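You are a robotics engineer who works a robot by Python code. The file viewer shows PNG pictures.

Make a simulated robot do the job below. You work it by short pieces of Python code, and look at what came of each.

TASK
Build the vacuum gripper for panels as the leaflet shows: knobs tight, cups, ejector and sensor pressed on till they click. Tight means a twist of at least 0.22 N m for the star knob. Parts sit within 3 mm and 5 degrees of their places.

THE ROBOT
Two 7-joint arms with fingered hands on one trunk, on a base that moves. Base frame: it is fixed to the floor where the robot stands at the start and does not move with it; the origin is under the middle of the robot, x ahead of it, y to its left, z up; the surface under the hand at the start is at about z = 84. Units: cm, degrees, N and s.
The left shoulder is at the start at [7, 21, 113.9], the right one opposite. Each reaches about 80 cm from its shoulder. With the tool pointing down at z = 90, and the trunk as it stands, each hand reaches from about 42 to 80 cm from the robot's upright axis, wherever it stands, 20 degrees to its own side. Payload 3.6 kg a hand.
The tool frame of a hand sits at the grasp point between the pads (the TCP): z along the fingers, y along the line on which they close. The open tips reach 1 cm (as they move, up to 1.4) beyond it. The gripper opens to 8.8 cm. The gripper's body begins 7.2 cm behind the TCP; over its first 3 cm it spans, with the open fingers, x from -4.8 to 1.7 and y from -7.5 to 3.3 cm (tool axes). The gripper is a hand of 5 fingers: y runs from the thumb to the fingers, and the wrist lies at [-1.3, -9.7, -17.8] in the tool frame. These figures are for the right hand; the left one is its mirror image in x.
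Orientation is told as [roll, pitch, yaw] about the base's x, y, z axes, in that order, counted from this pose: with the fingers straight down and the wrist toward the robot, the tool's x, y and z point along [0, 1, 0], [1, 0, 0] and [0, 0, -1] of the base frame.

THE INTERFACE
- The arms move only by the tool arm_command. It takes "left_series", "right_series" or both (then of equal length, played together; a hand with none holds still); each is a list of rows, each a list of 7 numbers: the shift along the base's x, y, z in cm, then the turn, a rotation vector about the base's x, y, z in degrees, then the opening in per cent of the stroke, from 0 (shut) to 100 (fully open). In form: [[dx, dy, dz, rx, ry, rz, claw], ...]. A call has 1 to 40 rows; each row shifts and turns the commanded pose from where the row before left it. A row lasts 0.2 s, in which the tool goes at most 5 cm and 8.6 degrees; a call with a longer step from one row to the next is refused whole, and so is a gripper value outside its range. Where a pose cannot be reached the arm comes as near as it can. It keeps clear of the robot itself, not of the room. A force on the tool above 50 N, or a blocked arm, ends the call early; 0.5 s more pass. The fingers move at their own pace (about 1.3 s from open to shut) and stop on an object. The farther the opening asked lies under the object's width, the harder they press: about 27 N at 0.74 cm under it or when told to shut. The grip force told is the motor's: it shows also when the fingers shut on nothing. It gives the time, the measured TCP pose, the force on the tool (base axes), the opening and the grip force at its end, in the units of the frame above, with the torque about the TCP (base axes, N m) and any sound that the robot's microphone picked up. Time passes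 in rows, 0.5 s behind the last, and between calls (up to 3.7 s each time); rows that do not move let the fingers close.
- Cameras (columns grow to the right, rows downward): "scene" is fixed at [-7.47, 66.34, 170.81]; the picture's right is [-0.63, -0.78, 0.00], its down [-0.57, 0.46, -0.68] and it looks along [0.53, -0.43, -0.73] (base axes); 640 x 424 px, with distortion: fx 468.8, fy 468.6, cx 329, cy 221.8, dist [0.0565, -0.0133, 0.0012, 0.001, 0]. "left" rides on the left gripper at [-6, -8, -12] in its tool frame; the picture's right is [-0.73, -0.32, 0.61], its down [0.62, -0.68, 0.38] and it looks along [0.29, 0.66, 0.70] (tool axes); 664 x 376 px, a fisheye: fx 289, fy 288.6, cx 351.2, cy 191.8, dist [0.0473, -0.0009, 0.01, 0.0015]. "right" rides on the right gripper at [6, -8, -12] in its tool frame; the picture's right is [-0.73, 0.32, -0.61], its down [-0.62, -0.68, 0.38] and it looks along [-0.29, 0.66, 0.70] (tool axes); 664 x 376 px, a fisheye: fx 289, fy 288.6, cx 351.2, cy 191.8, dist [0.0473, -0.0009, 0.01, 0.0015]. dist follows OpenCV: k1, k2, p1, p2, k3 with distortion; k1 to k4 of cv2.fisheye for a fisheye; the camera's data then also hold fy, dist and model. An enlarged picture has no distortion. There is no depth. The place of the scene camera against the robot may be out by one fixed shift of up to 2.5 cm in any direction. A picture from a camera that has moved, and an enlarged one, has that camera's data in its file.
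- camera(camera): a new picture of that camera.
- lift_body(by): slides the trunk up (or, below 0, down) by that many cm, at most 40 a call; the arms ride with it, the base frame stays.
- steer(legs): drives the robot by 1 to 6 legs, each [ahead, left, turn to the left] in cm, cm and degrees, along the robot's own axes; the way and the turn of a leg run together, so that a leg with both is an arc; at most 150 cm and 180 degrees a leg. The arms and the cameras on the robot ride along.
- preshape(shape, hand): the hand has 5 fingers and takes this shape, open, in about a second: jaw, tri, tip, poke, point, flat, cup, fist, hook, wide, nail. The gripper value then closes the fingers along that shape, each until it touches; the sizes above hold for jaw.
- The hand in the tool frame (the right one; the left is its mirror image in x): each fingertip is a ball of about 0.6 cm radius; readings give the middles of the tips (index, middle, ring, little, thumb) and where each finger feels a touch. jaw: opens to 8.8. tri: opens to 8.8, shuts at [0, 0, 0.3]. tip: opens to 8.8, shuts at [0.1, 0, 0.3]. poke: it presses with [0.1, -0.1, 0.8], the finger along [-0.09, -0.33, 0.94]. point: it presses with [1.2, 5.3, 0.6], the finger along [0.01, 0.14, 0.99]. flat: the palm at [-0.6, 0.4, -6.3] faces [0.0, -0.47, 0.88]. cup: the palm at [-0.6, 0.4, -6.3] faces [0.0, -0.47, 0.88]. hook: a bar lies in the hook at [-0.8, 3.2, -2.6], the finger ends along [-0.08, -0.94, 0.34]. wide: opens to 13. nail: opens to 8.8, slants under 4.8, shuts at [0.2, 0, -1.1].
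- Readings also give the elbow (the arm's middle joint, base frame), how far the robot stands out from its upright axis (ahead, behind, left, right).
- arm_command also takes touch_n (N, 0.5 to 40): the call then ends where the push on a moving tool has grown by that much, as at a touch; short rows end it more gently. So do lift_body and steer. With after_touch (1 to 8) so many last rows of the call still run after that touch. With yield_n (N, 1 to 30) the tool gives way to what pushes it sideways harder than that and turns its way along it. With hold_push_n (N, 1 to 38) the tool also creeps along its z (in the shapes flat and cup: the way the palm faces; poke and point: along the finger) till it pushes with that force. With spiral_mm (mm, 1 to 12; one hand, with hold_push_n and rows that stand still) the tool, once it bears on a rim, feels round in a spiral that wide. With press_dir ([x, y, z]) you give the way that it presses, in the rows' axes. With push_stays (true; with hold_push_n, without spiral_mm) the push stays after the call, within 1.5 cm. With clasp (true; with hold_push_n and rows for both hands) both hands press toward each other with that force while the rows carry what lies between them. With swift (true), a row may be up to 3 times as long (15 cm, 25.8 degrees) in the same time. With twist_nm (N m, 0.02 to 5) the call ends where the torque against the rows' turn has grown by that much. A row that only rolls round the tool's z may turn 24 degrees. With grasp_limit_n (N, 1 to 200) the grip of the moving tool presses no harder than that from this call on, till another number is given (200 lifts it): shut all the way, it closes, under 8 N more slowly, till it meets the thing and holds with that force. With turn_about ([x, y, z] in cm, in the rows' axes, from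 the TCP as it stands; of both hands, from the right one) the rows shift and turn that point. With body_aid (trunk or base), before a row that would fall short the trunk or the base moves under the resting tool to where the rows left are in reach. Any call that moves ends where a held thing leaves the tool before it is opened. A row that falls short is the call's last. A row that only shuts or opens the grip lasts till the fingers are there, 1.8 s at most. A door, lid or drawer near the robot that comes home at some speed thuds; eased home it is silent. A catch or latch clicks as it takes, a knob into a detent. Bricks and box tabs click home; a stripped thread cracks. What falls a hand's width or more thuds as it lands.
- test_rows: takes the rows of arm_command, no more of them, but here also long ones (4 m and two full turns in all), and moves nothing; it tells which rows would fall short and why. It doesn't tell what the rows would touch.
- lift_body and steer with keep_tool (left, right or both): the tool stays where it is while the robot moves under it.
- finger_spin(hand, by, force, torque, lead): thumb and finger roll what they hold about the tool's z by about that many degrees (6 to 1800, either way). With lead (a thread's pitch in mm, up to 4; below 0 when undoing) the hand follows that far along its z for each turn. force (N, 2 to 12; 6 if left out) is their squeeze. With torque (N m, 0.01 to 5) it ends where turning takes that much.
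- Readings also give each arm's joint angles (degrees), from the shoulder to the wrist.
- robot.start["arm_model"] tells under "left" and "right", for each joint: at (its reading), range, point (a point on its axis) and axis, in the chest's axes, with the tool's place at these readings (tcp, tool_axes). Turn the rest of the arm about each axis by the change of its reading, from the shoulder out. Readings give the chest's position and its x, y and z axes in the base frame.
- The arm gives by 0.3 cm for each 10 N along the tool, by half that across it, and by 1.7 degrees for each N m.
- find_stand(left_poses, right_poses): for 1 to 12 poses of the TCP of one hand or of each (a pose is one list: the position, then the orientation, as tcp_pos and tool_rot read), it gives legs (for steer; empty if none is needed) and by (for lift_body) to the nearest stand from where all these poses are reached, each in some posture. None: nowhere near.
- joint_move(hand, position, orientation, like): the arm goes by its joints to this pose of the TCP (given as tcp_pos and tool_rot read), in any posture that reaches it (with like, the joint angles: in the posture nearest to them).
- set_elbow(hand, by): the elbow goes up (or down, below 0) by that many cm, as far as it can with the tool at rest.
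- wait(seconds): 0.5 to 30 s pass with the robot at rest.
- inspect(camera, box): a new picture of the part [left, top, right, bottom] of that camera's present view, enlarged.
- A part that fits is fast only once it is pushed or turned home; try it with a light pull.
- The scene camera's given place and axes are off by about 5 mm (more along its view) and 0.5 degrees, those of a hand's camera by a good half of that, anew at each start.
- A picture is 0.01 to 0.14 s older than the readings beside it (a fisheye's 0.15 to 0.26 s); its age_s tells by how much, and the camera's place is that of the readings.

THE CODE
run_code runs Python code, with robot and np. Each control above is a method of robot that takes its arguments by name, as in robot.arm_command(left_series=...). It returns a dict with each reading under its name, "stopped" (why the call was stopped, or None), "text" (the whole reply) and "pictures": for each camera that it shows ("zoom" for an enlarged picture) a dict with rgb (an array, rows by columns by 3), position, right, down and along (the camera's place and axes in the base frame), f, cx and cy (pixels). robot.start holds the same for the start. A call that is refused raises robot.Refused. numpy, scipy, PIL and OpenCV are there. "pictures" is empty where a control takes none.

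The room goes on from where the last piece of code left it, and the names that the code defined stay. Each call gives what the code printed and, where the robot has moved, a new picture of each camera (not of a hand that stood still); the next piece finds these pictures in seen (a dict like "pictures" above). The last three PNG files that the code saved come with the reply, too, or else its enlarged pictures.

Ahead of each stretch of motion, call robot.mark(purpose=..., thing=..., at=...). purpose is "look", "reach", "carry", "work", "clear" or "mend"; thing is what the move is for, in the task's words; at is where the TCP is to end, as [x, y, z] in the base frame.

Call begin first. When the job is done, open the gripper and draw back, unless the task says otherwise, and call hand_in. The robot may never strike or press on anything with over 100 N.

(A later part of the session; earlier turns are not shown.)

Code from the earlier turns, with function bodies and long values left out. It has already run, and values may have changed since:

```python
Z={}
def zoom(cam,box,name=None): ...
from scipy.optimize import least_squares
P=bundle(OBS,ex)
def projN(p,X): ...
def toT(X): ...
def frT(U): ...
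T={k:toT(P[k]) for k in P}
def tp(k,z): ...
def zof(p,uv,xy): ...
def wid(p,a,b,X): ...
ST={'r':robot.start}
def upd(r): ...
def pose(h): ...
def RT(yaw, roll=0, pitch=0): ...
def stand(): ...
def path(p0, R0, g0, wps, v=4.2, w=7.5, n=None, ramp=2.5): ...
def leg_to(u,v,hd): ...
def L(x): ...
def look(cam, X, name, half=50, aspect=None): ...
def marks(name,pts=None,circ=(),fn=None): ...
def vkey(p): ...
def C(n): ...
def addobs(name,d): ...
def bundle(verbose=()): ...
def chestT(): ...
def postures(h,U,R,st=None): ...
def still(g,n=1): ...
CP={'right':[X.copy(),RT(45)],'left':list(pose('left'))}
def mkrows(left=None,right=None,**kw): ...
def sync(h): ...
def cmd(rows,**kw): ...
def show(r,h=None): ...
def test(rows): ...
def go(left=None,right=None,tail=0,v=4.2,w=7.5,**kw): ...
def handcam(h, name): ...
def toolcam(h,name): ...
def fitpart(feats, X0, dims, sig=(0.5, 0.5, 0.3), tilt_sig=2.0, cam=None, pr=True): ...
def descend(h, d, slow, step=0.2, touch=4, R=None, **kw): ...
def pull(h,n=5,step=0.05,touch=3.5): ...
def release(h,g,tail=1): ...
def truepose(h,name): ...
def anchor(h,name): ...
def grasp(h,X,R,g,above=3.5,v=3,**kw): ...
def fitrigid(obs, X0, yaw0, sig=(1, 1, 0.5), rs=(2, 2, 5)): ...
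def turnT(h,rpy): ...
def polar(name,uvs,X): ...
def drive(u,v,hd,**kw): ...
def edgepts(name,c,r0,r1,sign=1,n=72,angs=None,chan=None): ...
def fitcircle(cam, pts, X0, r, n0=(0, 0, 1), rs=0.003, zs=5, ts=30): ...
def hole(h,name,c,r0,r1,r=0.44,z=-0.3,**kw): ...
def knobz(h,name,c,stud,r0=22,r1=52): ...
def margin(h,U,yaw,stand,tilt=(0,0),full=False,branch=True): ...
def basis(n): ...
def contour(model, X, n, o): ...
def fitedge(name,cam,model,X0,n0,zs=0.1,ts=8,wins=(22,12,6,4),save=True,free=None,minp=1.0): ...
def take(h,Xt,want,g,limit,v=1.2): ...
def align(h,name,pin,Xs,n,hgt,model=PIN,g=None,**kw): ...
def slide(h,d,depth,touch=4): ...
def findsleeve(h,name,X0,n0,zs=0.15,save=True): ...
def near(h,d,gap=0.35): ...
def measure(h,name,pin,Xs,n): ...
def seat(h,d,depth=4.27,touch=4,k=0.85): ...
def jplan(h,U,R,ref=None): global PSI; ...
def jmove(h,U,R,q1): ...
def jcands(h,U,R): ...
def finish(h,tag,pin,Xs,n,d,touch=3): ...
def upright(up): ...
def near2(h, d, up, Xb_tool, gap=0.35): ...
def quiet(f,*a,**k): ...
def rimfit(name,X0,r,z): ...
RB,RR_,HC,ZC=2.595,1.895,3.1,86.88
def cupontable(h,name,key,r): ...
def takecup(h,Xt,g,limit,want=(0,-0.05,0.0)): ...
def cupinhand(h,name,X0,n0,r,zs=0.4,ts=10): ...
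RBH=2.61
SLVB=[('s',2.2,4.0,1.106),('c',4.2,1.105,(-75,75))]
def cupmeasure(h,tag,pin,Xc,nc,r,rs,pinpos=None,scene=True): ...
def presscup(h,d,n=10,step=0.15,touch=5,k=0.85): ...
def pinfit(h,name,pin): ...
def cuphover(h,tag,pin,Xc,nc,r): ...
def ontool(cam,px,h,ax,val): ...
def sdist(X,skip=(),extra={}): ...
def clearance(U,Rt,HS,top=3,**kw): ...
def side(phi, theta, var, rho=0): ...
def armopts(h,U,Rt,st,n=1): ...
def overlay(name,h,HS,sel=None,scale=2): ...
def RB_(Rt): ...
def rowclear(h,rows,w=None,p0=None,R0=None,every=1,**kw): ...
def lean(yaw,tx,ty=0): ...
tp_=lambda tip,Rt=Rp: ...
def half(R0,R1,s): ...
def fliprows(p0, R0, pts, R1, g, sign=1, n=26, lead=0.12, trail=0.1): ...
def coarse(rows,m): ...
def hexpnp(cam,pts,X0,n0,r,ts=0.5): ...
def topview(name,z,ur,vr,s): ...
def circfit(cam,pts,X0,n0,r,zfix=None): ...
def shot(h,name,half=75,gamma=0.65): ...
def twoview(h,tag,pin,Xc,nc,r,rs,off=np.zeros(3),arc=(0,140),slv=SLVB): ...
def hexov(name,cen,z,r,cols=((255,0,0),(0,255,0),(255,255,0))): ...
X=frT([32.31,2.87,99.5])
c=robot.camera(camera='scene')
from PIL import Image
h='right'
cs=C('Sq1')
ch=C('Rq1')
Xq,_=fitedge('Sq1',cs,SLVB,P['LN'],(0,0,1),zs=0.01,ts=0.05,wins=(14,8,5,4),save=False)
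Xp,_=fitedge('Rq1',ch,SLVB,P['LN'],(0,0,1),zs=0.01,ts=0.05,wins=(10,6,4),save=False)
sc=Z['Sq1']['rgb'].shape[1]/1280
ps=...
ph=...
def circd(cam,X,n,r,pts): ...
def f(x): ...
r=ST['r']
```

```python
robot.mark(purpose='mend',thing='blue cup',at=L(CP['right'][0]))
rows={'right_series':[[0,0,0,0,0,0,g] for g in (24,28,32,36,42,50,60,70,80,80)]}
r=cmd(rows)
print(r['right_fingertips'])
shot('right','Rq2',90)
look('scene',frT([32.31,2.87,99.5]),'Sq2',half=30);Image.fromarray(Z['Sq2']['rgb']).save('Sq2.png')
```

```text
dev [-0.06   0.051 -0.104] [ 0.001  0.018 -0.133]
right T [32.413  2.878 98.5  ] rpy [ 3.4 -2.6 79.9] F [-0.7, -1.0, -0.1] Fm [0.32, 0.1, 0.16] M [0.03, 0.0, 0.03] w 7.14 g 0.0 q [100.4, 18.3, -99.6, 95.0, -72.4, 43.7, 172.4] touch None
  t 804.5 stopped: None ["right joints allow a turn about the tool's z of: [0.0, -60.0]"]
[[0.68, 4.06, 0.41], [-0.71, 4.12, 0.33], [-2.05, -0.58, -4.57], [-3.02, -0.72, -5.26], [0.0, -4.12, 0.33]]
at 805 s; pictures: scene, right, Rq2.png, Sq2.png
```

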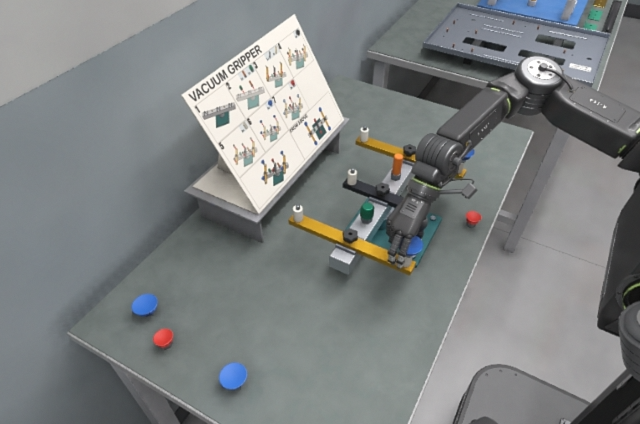

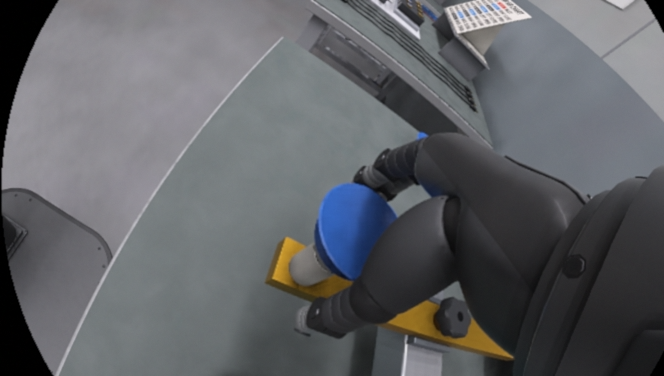

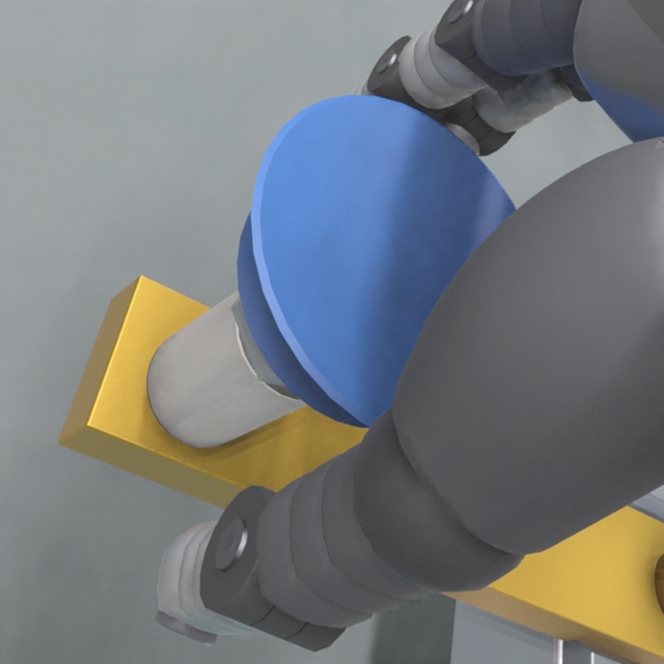

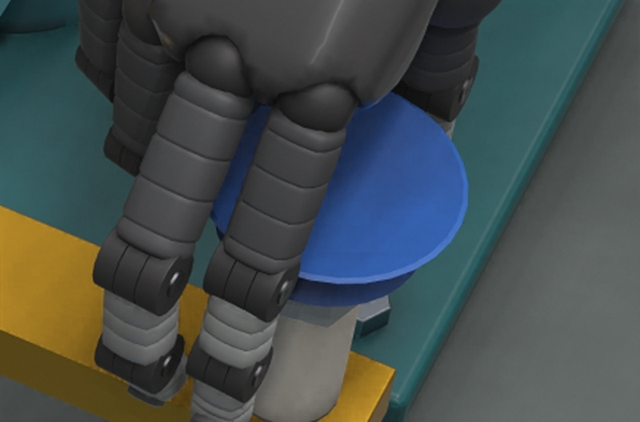

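```python
ch=C('Rq2');cs=C('Sq2')
Xp,_=fitedge('Rq2',ch,SLVB,P['LN'],(0,0,1),zs=0.01,ts=0.05,wins=(10,6,4),save=False)
X0=Xp.copy();X0[2]=100.6
X,n=fitedge('Rq2',ch,[('c',0,RBH,(0,360)),('c',0,RBH,(3.5,363.5))],X0,(0,0,1),zs=0.2,ts=3,wins=(14,8,4,3))
pt,Rt=truepose('right','Rq2');print('rim',toT(X),'sleeve',toT(Xp),'lean',np.degrees(toT(n))[:2],'in tool',Rt.T@(X-pt),'true',toT(pt),'read',toT(pose('right')[0]))
dT=X-pt
Xq,_=fitedge('Sq2',cs,SLVB,P['LN'],(0,0,1),zs=0.01,ts=0.05,wins=(14,8,5,4),save=False)
X0=Xq.copy();X0[2]=100.6
Xr,nr=fitedge('Sq2',cs,[('c',0,RB,(0,360))],X0,(0,0,1),zs=0.2,ts=3,wins=(14,8,5,4));print(toT(Xr),toT(Xq),np.degrees(toT(nr))[:2])
p,R=CP['right']
for yaw in (80,85,90):
  for z in (100.3,103):
    tg=p+dT;tg[2]=z
    rows=mkrows(right=[(tg,RT(yaw),80)]);print(yaw,z,test(rows))
```

```text
Rq2 top [28.973 14.743 98.393] tilt [ 0.013 -0.006] inliers 52 / 53 
Rq2 top [ 28.896  14.781 100.644] tilt [ 0.362 -0.261] inliers 63 / 102 
rim [ 32.324   2.937 100.644] sleeve [32.381  2.872 98.393] lean [ 0.238 -0.377] in tool [ 0.243  0.084 -2.043] true [32.443  2.923 98.589] read [32.413  2.878 98.5  ]
Sq2 top [28.986 14.65  98.389] tilt [-0.001 -0.002] inliers 33 / 53 
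Sq2 top [ 28.952  14.609 100.455] tilt [0.529 0.247] inliers 38 / 51 
[ 32.311   2.756 100.455] [32.358  2.782 98.389] [0.583 0.031]
test: 3 ['every row is in reach']
80 100.3 True
test: 4 ['every row is in reach']
80 103 True
test: 3 ['every row is in reach']
85 100.3 True
test: 4 ['every row is in reach']
85 103 True
test: 4 ['every row is in reach']
90 100.3 True
test: 4 ['every row is in reach']
90 103 True
at 805 s; pictures: scene, Rq2.png, Sq2.png
```

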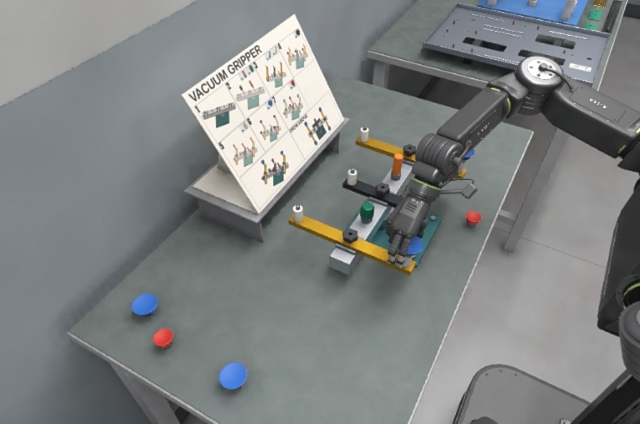

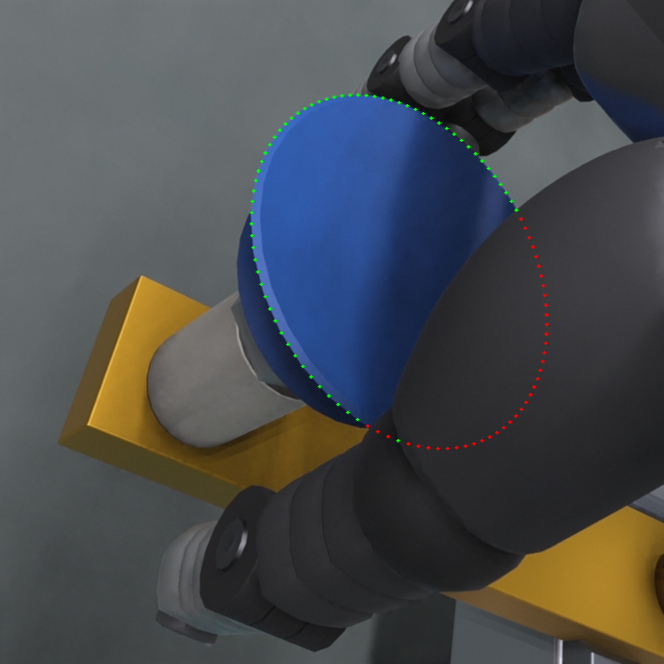

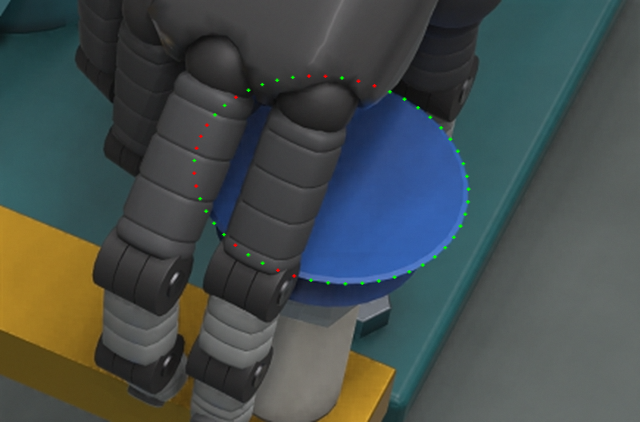

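```python
p,R=CP['right'];tg=p+dT;tg[2]=102.9;Rn=RT(82);tg=tg-Rn@np.array([0,0.08,0])
robot.mark(purpose='work',thing='blue cup',at=L([tg[0],tg[1],100.8]))
mid=p*0.5+tg*0.5;mid[2]=101.6
r=go(right=[(mid,None,80),(tg,Rn,80)],v=2.0)
r=cmd({'right_series':still(0,1)},grasp_limit_n=15)
print(r['right_fingertips'])
r=cmd({'right_series':[[0,0,-0.4,0,0,0,0]]*2+[[0,0,-0.2,0,0,0,0]]*12},touch_n=4)
print(r['right_fingertips'])
shot('right','Rq3',90)
look('scene',frT([32.31,2.87,100.5]),'Sq3',half=30);Image.fromarray(Z['Sq3']['rgb']).save('Sq3.png')
```

```text
test: 5 ['every row is in reach']
dev [ 0.168 -0.037 -0.02 ] [-0.242  0.146 -0.   ]
right T [ 32.496   2.737 102.88 ] rpy [ 0.2  0.2 82. ] F [-0.5, 0.2, 0.2] Fm None M [-0.06, 0.0, -0.02] w 7.14 g 0.1 q [105.6, 16.9, -97.3, 93.7, -70.0, 49.9, 171.3] touch None
  t 806.0 stopped: None ["right joints allow a turn about the tool's z of: [0.0, -50.0]"]
dev [ 0.113 -0.034 -0.005] [-0.158  0.013 -0.   ]
right T [ 32.483   2.731 102.89 ] rpy [ 0.1  0.2 82. ] F [-0.4, -1.2, -0.8] Fm [-0.1, -0.04, -0.04] M [-0.01, -0.03, 0.0] w 0.0 g 14.9 q [105.6, 16.9, -97.3, 93.7, -70.0, 49.9, 171.3] touch None
  t 809.3 stopped: None ["right joints allow a turn about the tool's z of: [0.0, -50.0]"]
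[[0.71, 0.15, 0.32], [-0.66, 0.11, 0.28], [-2.13, -0.58, -4.75], [-3.02, -0.72, -5.26], [0.0, -0.52, 0.29]]
resync [-0.012  0.003  2.106] [-0.118  0.009 -0.   ]
right T [ 32.386   2.759 101.8  ] rpy [ 0.1  0.2 82. ] F [0.6, -0.1, 2.9] Fm None M [-0.01, 0.0, 0.0] w 0.0 g 15.0 q [104.8, 17.1, -98.1, 94.4, -71.1, 48.7, 171.6] touch None
  t 811.2 stopped: stopped in row 7 (right hand): the force on the tool changed by as much as was asked; the commanded pose now lies on the row's line, as far along as the tool got ["right joints allow a turn about the tool's z of: [0.0, -60.0]", "stopped in row 7 (right hand): the force on the tool changed by as much as was asked; the commanded pose now lies on the row's line, as far along as the tool got"]
[[0.73, 0.08, 0.26], [-1.02, -0.19, 0.13], [-2.14, -0.4, -5.51], [-3.07, -0.56, -5.95], [-0.14, 0.2, 0.02]]
at 812 s; pictures: scene, right, Rq3.png, Sq3.png
```

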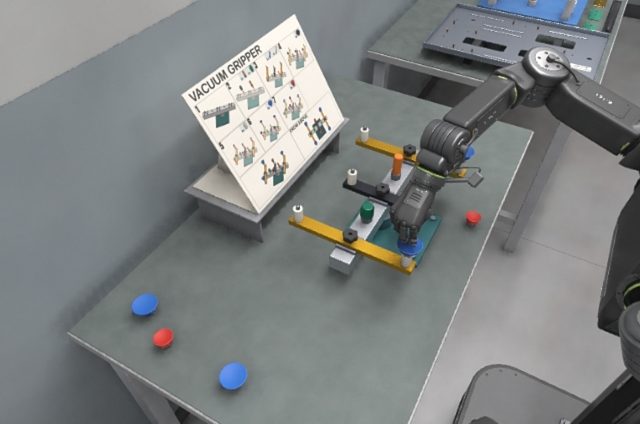

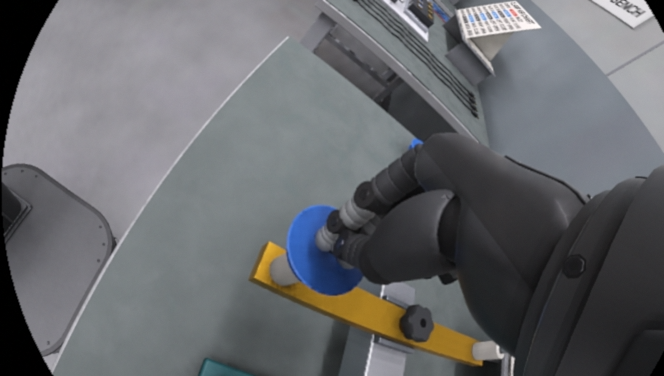

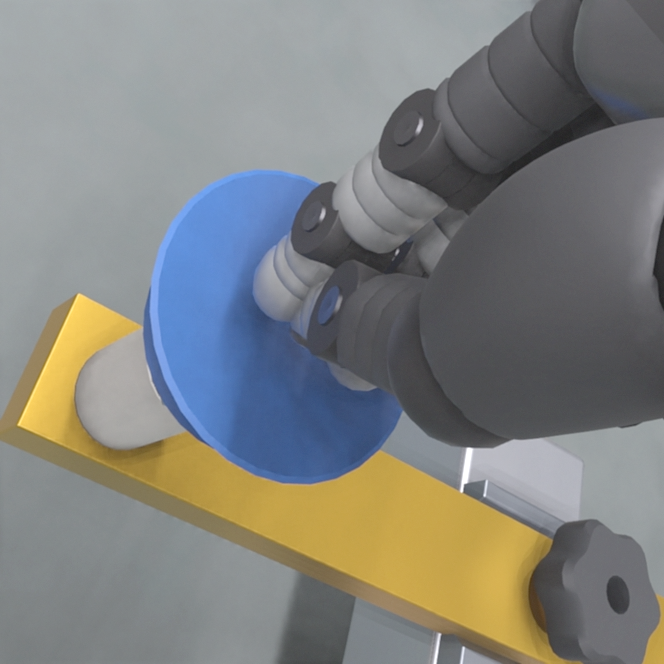

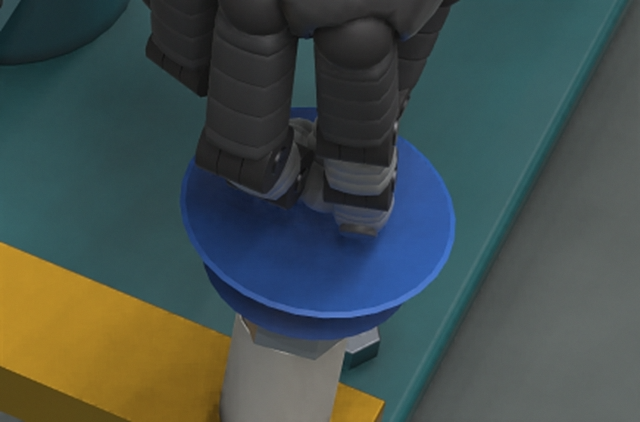

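```python
r=cmd({'right_series':[[0,0,-0.1,0,0,0,0]]*10},touch_n=14)
print(r['right_fingertips']);print(r['text'][-400:])
shot('right','Rq4',90)
look('scene',frT([32.31,2.87,100.5]),'Sq4',half=30);Image.fromarray(Z['Sq4']['rgb']).save('Sq4.png')
```

```text
resync [0.05  0.152 1.01 ] [ 0.364  0.193 -0.   ]
right T [ 32.437   2.912 101.81 ] rpy [ 0.2 -0.2 82. ] F [-0.5, -2.4, 3.5] Fm None M [-0.04, 0.01, 0.02] w 0.0 g 15.0 q [104.7, 17.2, -98.0, 94.4, -71.1, 48.5, 171.6] touch None
  t 813.8 stopped: stopped in row 8 (right hand): the force on the tool changed by as much as was asked; the commanded pose now lies on the row's line, as far along as the tool got ["right joints allow a turn about the tool's z of: [0.0, -50.0]", "stopped in row 8 (right hand): the force on the tool changed by as much as was asked; the commanded pose now lies on the row's line, as far along as the tool got"]
[[0.56, 0.38, 0.37], [-0.67, -0.18, 0.13], [-2.14, -0.4, -5.51], [-3.1, -0.39, -5.9], [0.25, 0.1, 0.03]]
(down, up): [-67.6, 26.4]
robot x, y, heading: [-10.55, -11.94, 22.2]
stands out: [51.9, 26.7, 51.7, 33.3]
chest position: [-10.28, -11.89, 113.96]
chest axes: [[0.9278, 0.3732, -0.0012], [-0.3732, 0.9277, -0.0012], [0.0006, 0.0015, 1.0]]
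stopped in row 8 (right hand): the force on the tool changed by as much as was asked; the commanded pose now lies on the row's line, as far along as the tool got
at 814 s; pictures: scene, Rq4.png, Sq4.png
```

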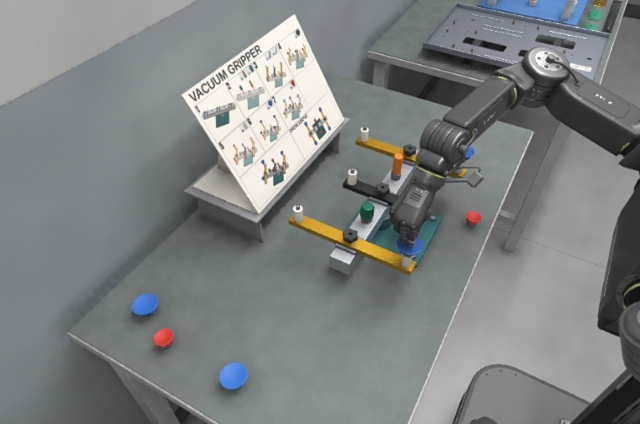

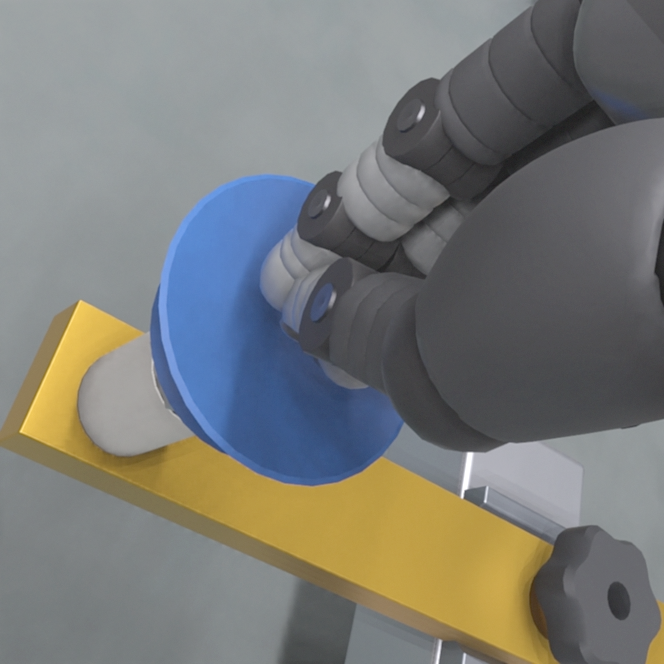

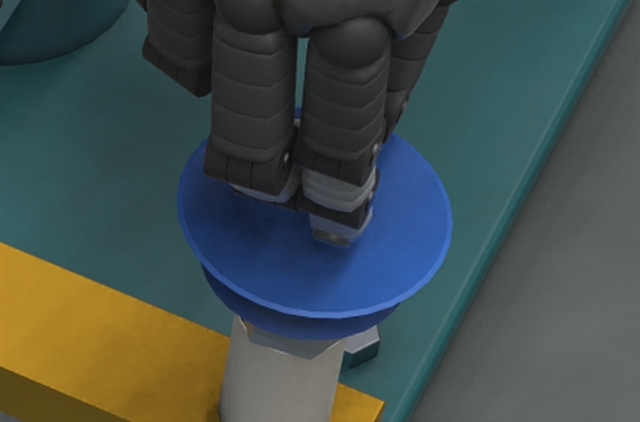

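```python
r=cmd({'right_series':still(0,8)},hold_push_n=26)
print(r['right_fingertips']);print([l for l in r['text'].split('\n') if 'heard' in l or 'push' in l])
shot('right','Rq5',90)
look('scene',frT([32.31,2.87,99.5]),'Sq5',half=30);Image.fromarray(Z['Sq5']['rgb']).save('Sq5.png')
```

```text
resync [-0.304  0.155 -0.14 ] [ 0.363 -0.219 -0.102]
right T [ 32.132   3.066 101.67 ] rpy [-0.1 -0.5 81.9] F [-2.4, 3.9, 25.5] Fm [-0.01, 1.66, 19.87] M [-0.02, 0.13, 0.01] w 0.0 g 14.5 q [104.3, 17.0, -98.3, 94.4, -71.6, 47.8, 171.8] touch [[0.29, -0.04, 0.36], None, None, None, None]
  t 815.7 stopped: None ["right joints allow a turn about the tool's z of: [0.0, -60.0]"]
[[0.53, -0.28, 0.15], [-0.92, -0.49, -0.05], [-2.14, -0.4, -5.51], [-3.1, -0.39, -5.9], [-0.08, 0.49, -0.16]]
[]
at 816 s; pictures: scene, Rq5.png, Sq5.png
```

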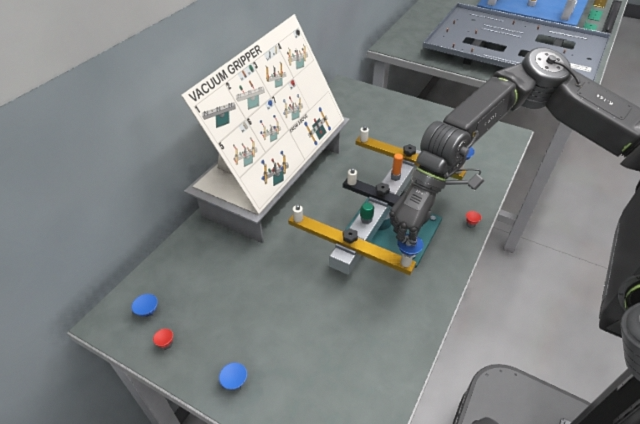

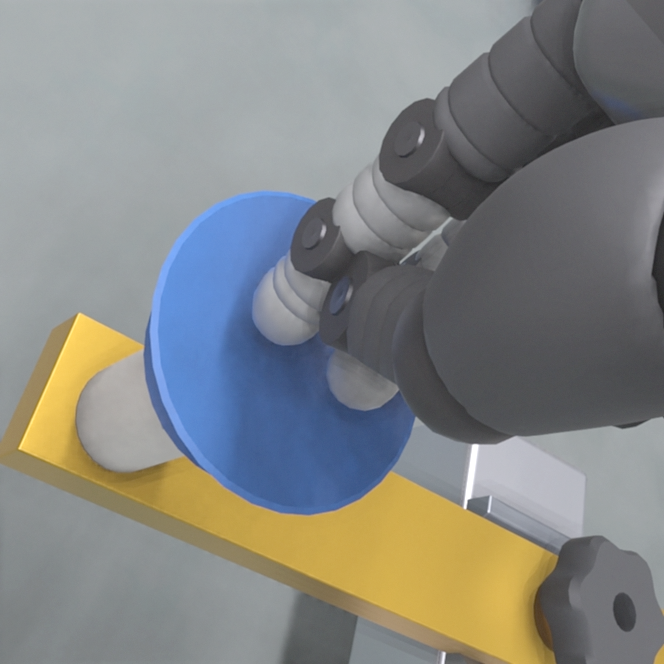

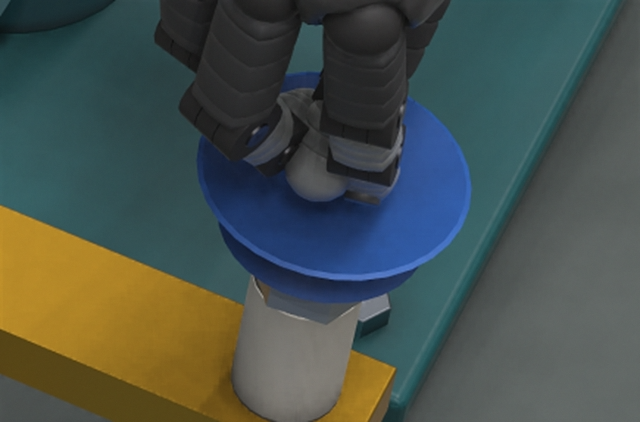

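```python
a=zoom('scene',[215,125,325,198],'Sl1');Image.fromarray(a['rgb']).resize((1280,844),Image.LANCZOS).save('Sl1.png')
a=zoom('scene',[250,75,356,145],'Sl2');Image.fromarray(a['rgb']).resize((1280,844),Image.LANCZOS).save('Sl2.png')
a=zoom('scene',[190,25,320,111],'Sl3');Image.fromarray(a['rgb']).resize((1280,844),Image.LANCZOS).save('Sl3.png')
print([k for k in Z][:400])
```

```text
['L2', 'L34', 'Ltop', 'L5', 'L67', 'Lfin', 'S_right', 'S_left', 'S_mid', 'R_beam', 'R_left', 'L_left', 'R_b1', 'R_b2', 'L_b1', 'S_b1', 'S_b2', 'S_r1', 'S_r2', 'R_r1', 'R_r2', 'S_l1', 'S_l2', 'L_l1', 'S0', 'R0', 'L0', 'S_base', 'R_base', 'L_base', 'S_chest', 'S_redB', 'S_green', 'R_near', 'R1a', 'R1b', 'L1a', 'R2a', 'R2b', 'R2', 'S3', 'R4', 'S4', 'R5', 'S5', 'R5f', 'L6', 'L7', 'R8', 'R8b', 'S8', 'R8f', 'R8c', 'R9', 'S9', 'R10', 'L10', 'S10', 'R10f', 'S11', 'R11', 'R12', 'R12f', 'R13', 'S13', 'R14', 'L14', 'S14', 'R14f', 'R15', 'S15', 'L15', 'R15f', 'R16', 'S16', 'L16', 'R17', 'S17', 'L17', 'R17f', 'R18', 'R18f', 'R19', 'R20', 'S20', 'R20f', 'R21', 'S21', 'R21f', 'R22', 'S22', 'R22f', 'R23', 'S23', 'R23f', 'R24', 'R24f', 'S24', 'R25', 'S25', 'L26f', 'R26f', 'L26', 'R26', 'R26k', 'L27', 'L27f', 'L28', 'L29', 'S29', 'R29', 'L29f', 'S29b', 'L29b', 'L30', 'S30', 'L30b', 'L30f', 'L31', 'S31', 'L32', 'S32', 'S32k', 'L32f', 'R33', 'S33', 'L33', 'R33f', 'L33f', 'R34', 'S34', 'R35', 'R36', 'S36', 'R36f', 'R37', 'S37', 'R38', 'R39', 'R39f', 'S39', 'R40', 'L40', 'R41', 'L41', 'R42', 'L42', 'S42', 'R42f', 'L42f', 'R43', 'L43', 'R44', 'L44', 'R45', 'R46', 'R47', 'L48', 'L49', 'L50', 'S51', 'L52', 'L53', 'S54', 'L53f', 'S55', 'S55b', 'L55f', 'R55f', 'L56', 'L57', 'L58', 'L58f', 'L59', 'L60', 'S60', 'L61', 'L62', 'S62', 'L63', 'L64', 'L65', 'L66', 'S66', 'L68', 'L68f', 'L69', 'S69', 'R70', 'R71', 'R72',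 'R73a', 'R73b', 'R74', 'R75', 'L76', 'Rn1', 'Ln1', 'Rn1a', 'Rn1b', 'Ln1a', 'Ln1b', 'Ls6', 'Rc1', 'Lb1', 'Rb1', 'Sb1', 'Ls6b', 'Sc1', 'Lc1', 'Lb2', 'Rb2', 'Sr1', 'Lr1', 'Rc2', 'Sc2', 'Lm1', 'Rc3', 'Sc3', 'Lm1a', 'Rc4', 'Lc4', 'Lm1b', 'Rm1b', 'Ld1', 'Rp1', 'Sp1', 'Rc5', 'Rc6', 'Sc6', 'Rc7', 'Sc7', 'Rc8', 'Sc8', 'Rc9', 'Sc9', 'Ld2', 'Ld3p', 'Ld3c', 'Sf1', 'Lf1', 'Sf0', 'Sh1', 'Lfull', 'Sh2', 'Rfull', 'Sf2', 'Lf2', 'Rf2', 'Lf3', 'Rf3', 'Lf4', 'Sf4', 'Lf5', 'Sf5', 'Lf6', 'Lf7', 'Lf8', 'Sf8', 'Lf9', 'Sf9', 'Lfa', 'Lfb', 'Sfb', 'Sfind', 'Lfind', 'Rfind', 'Sq1', 'Sq2', 'Lg1', 'Lg2', 'Lg3', 'Rg4', 'Lg4', 'Rg5', 'Lg5', 'Rg6', 'Lg6', 'Rg7', 'Rg8', 'Rg9', 'Rga', 'Rgb', 'Rgc', 'Re1p', 'Re1c', 'Re2', 'Se2', 'Re3', 'Se3', 'Re4', 'Se4', 'Re5', 'Se5', 'Le5', 'Re6', 'Se6', 'Re7', 'Re8', 'Se8', 'Re9', 'Se9', 'Reap', 'Reac', 'Sea', 'Reb', 'Seb', 'Rec', 'Sec', 'Sv1', 'Sv2', 'Sv3', 'Sv4', 'Red', 'Sed', 'Rq1', 'Rq2', 'Rq3', 'Sq3', 'Rq4', 'Sq4', 'Rq5', 'Sq5', 'Sl1', 'Sl2', 'Sl3']
at 816 s; pictures: Sl1.png, Sl2.png, Sl3.png
```

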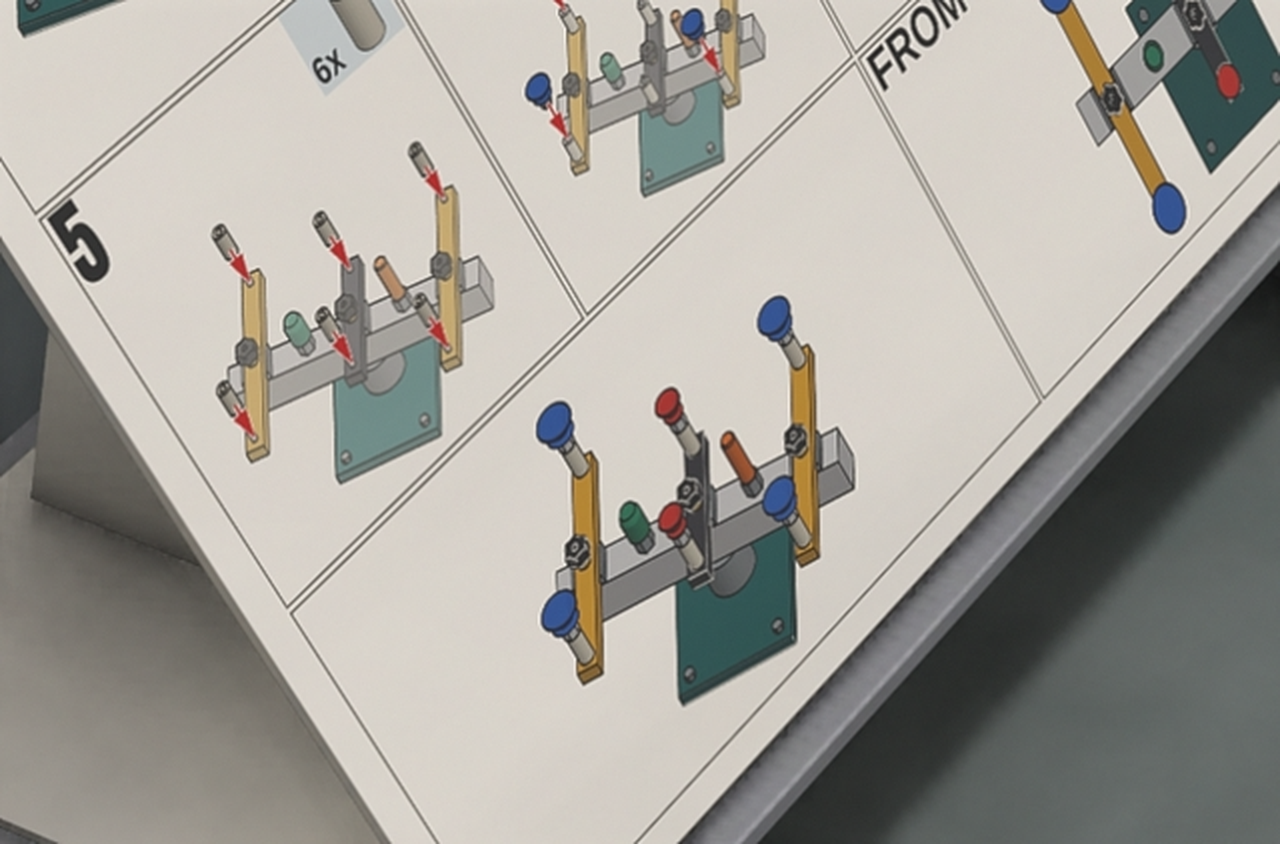

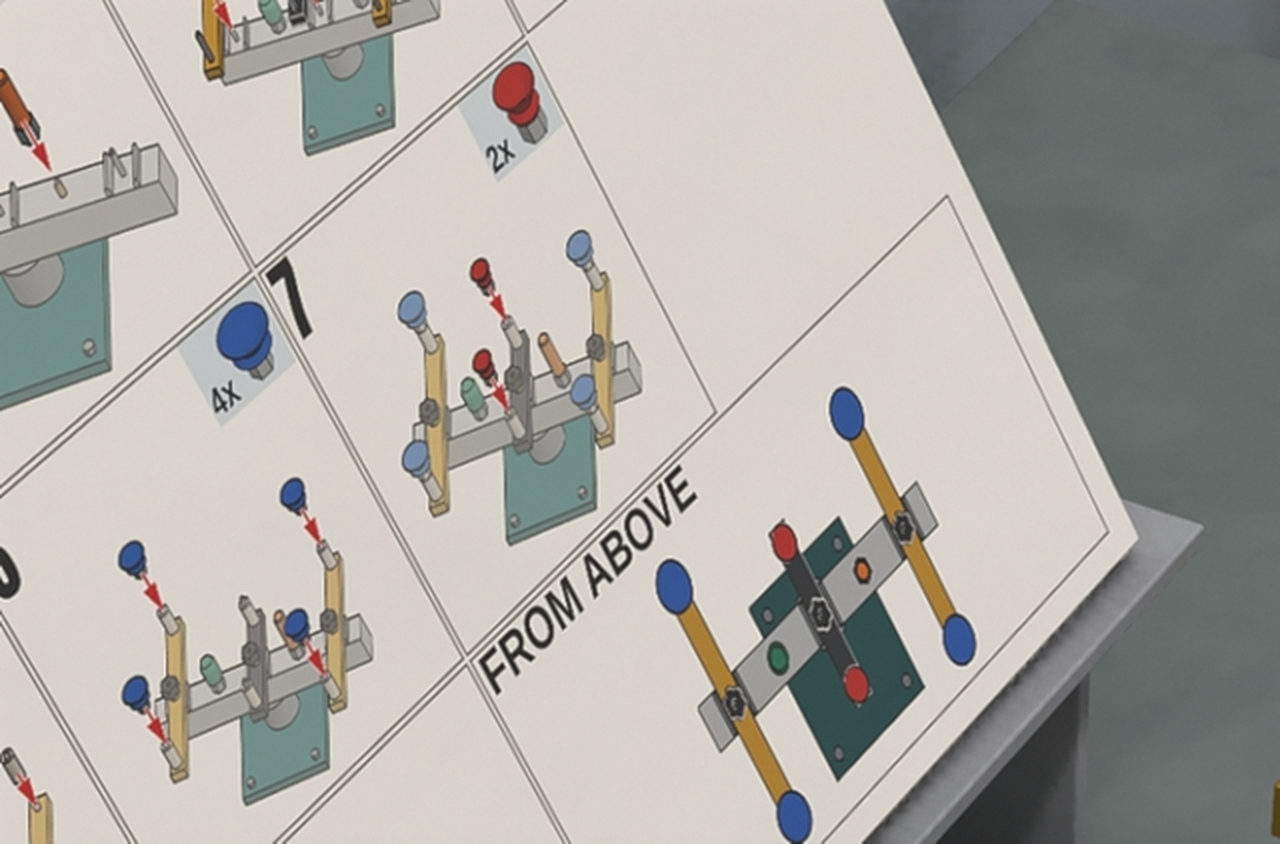

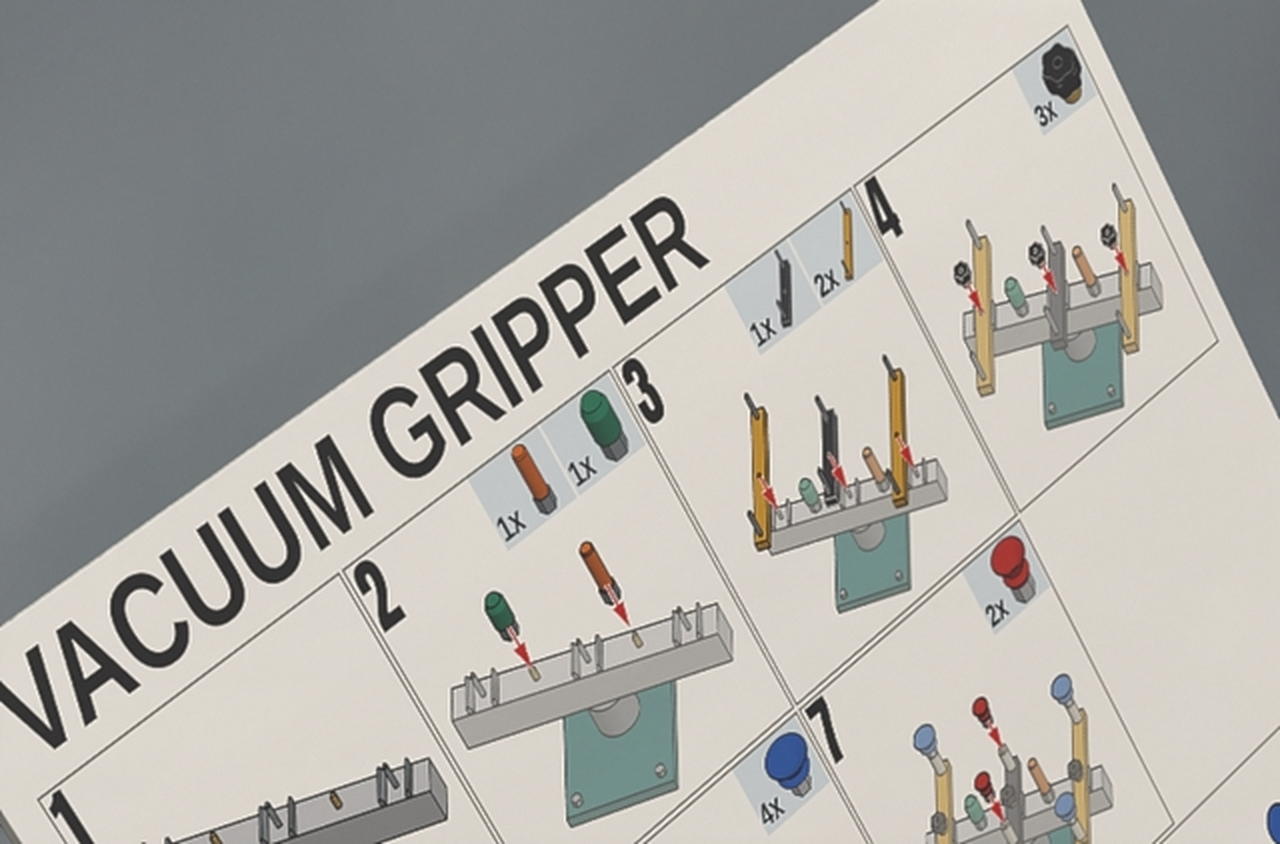

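```python
def sheet(names,fn,cols=3,sz=440):
    from PIL import ImageDraw
    rows=(len(names)+cols-1)//cols;S=Image.new('RGB',(cols*sz,rows*sz))
    for i,n in enumerate(names):
        im=Image.fromarray(np.clip((Z[n]['rgb']/255.)**0.7*270,0,255).astype(np.uint8));im.thumbnail((sz,sz),Image.LANCZOS);ImageDraw.Draw(im).text((4,4),n,fill=(255,255,0));S.paste(im,((i%cols)*sz,(i//cols)*sz))
    S.save(fn)
sheet(['Rc5','Rc6','Rc7','Rc8','Rc9','Rp1'],'A1.png')
sheet(['Sc6','Sc7','Sc8','Sc9','Sv1','Sv2','Sv3','Sv4','Sp1'],'A2.png')
sheet(['Re2','Re3','Re4','Re5','Re6','Re7','Re8','Re9','Reb','Rec','Red','Reac'],'A3.png',cols=4,sz=380)
```

```text
at 816 s; pictures: A1.png, A2.png, A3.png
```

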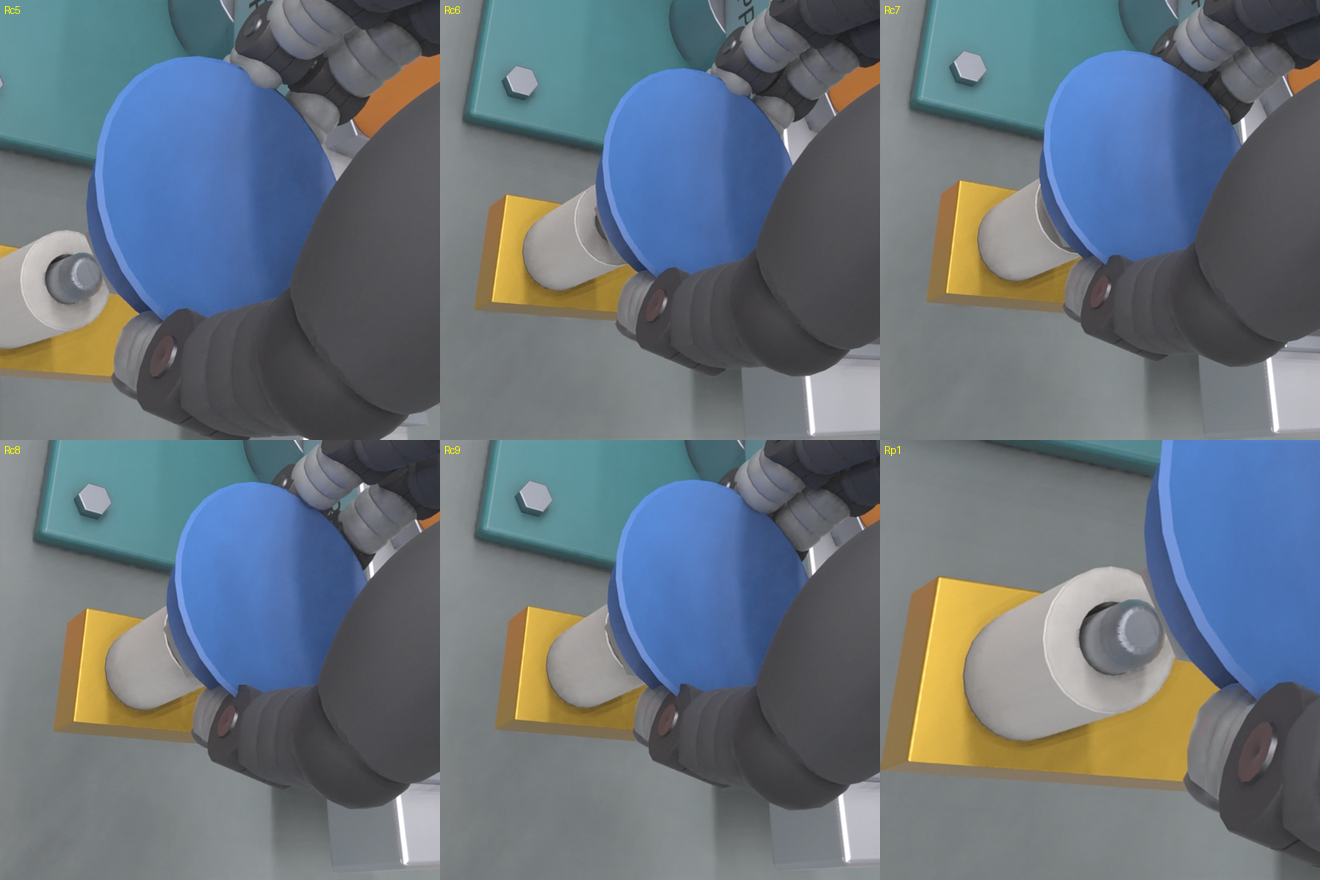

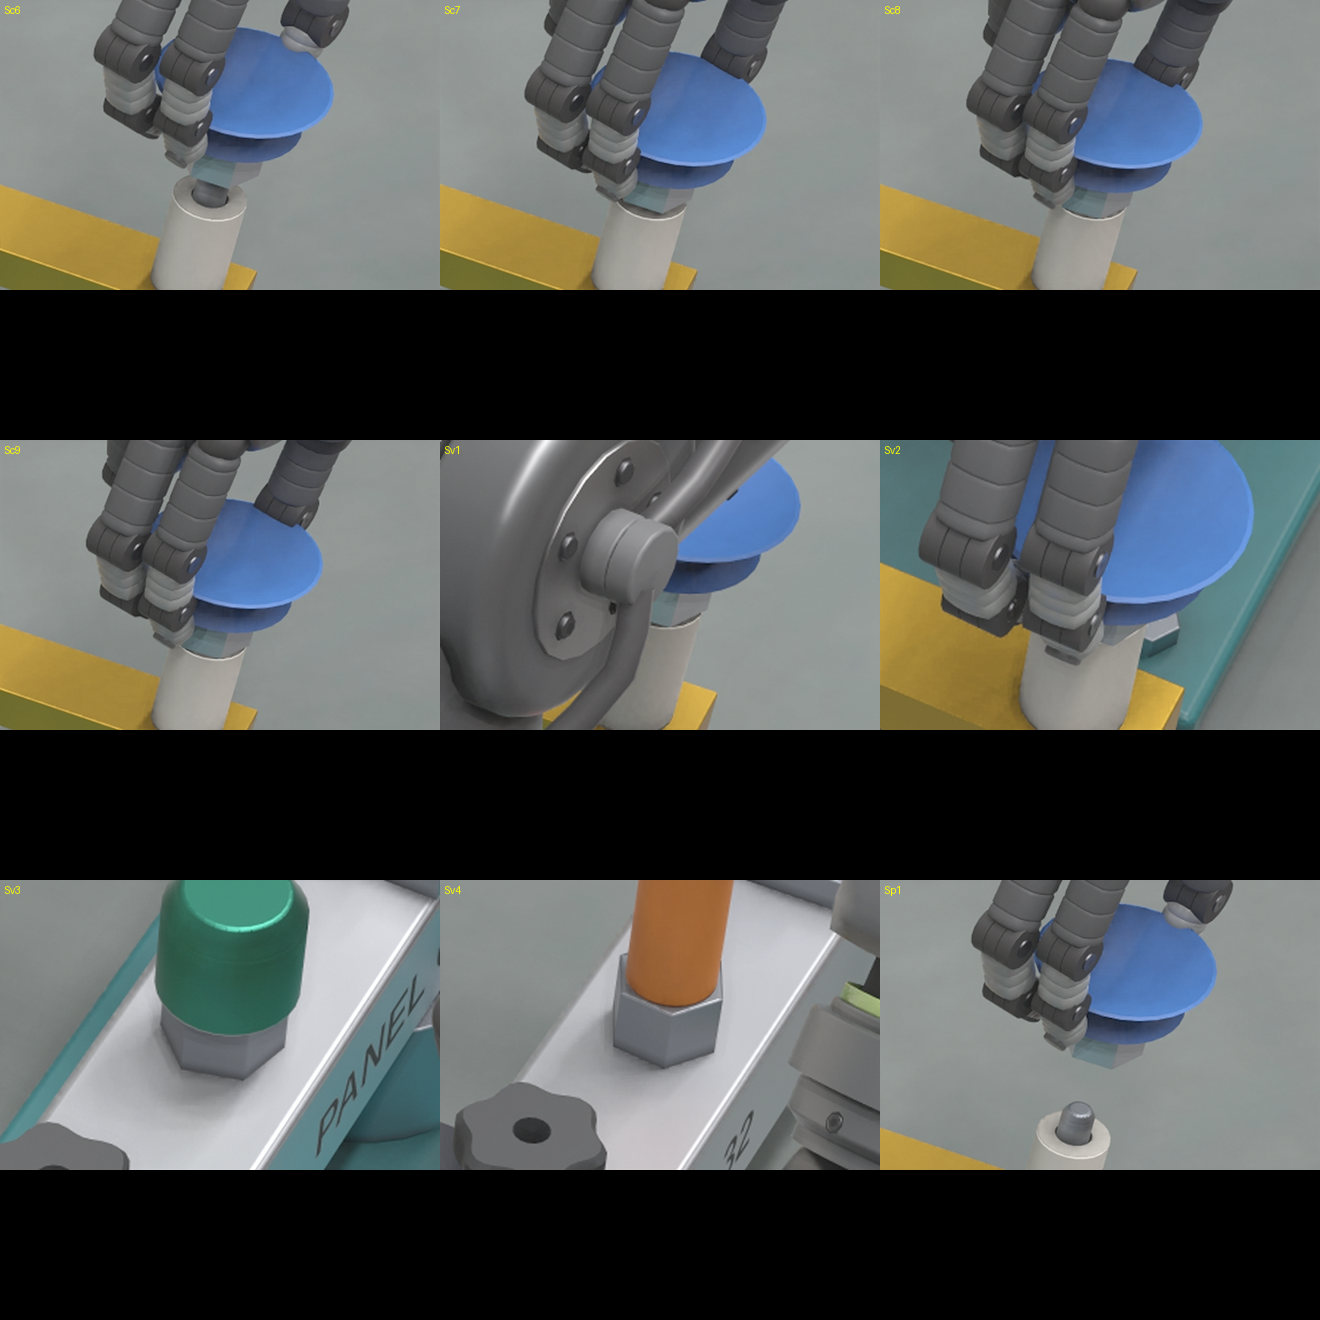

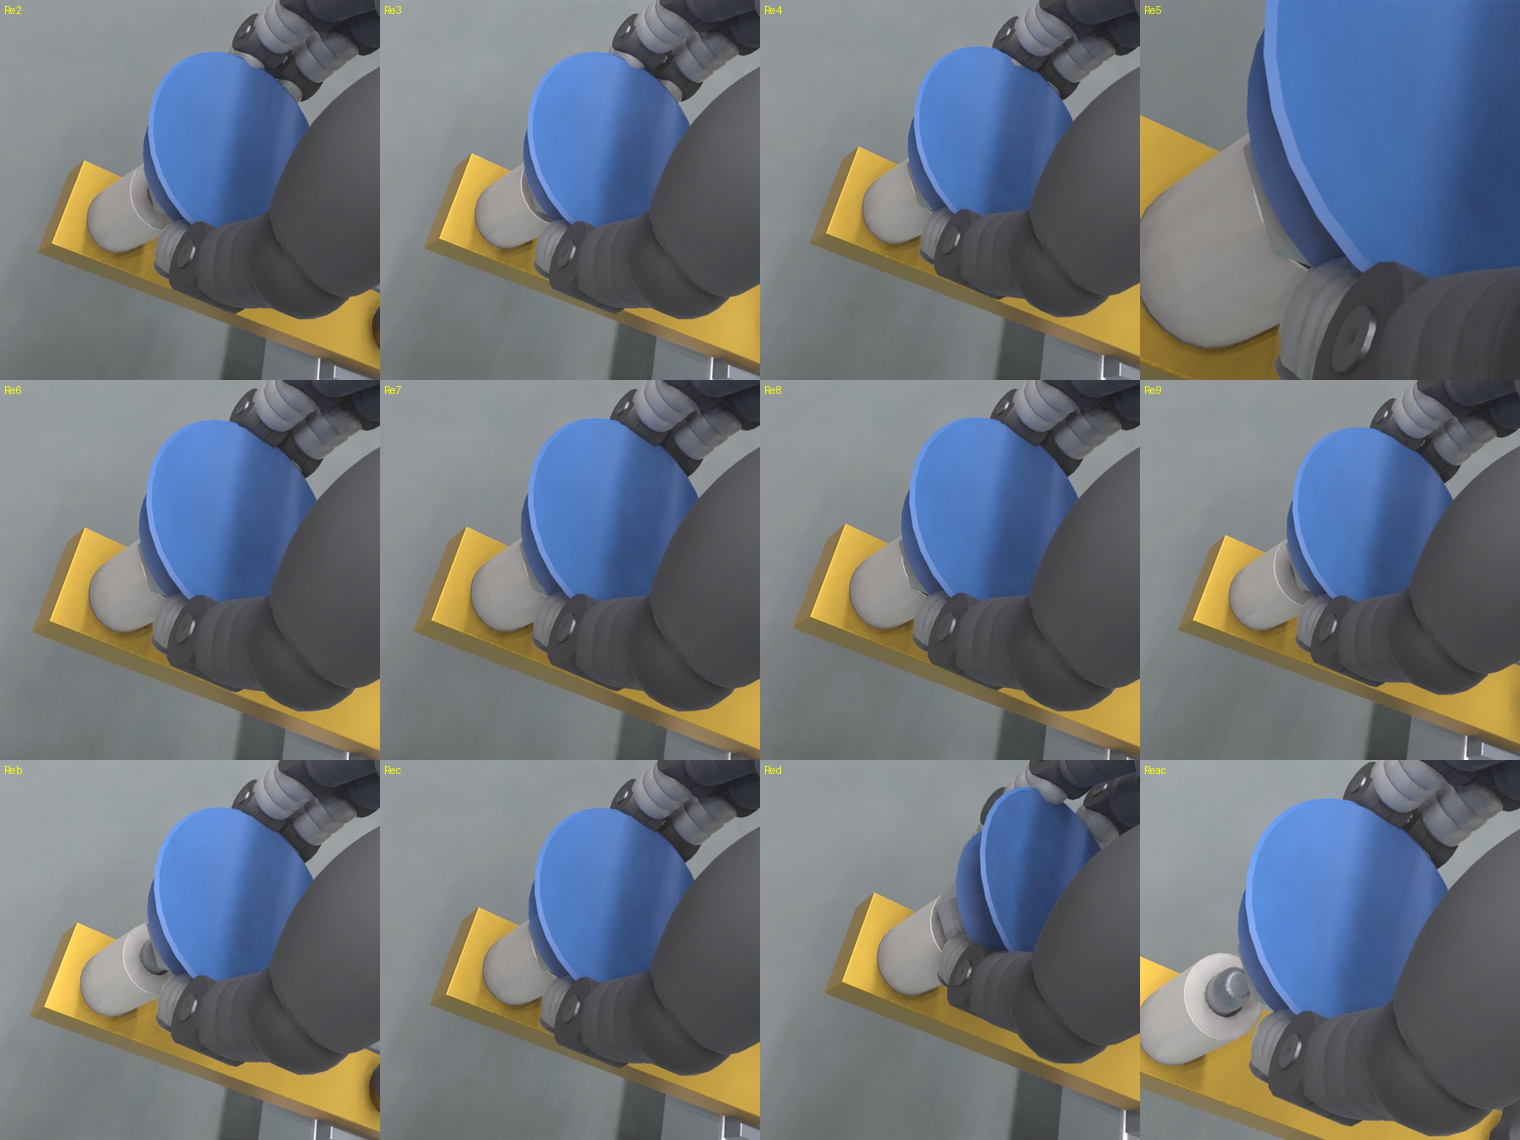

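```python
def sheet(names,fn,cols=3,sz=440,asp=1.0):
    from PIL import ImageDraw
    rows=(len(names)+cols-1)//cols;hh=int(sz*asp);S=Image.new('RGB',(cols*sz,rows*hh))
    for i,n in enumerate(names):
        im=Image.fromarray(np.clip((Z[n]['rgb']/255.)**0.7*270,0,255).astype(np.uint8));im.thumbnail((sz,hh),Image.LANCZOS);ImageDraw.Draw(im).text((4,4),n,fill=(255,255,0));S.paste(im,((i%cols)*sz,(i//cols)*hh))
    S.save(fn)
sheet(['Se2','Se3','Se4','Se5','Se6','Se8'],'A1.png',cols=2,sz=640,asp=0.66)
sheet(['Se9','Sea','Seb','Sec','Sed','Sq2'],'A2.png',cols=2,sz=640,asp=0.66)
sheet(['Sc6','Sc7','Sc8','Sc9'],'A3.png',cols=2,sz=640,asp=0.66)
```

```text
at 816 s; pictures: A1.png, A2.png, A3.png
```

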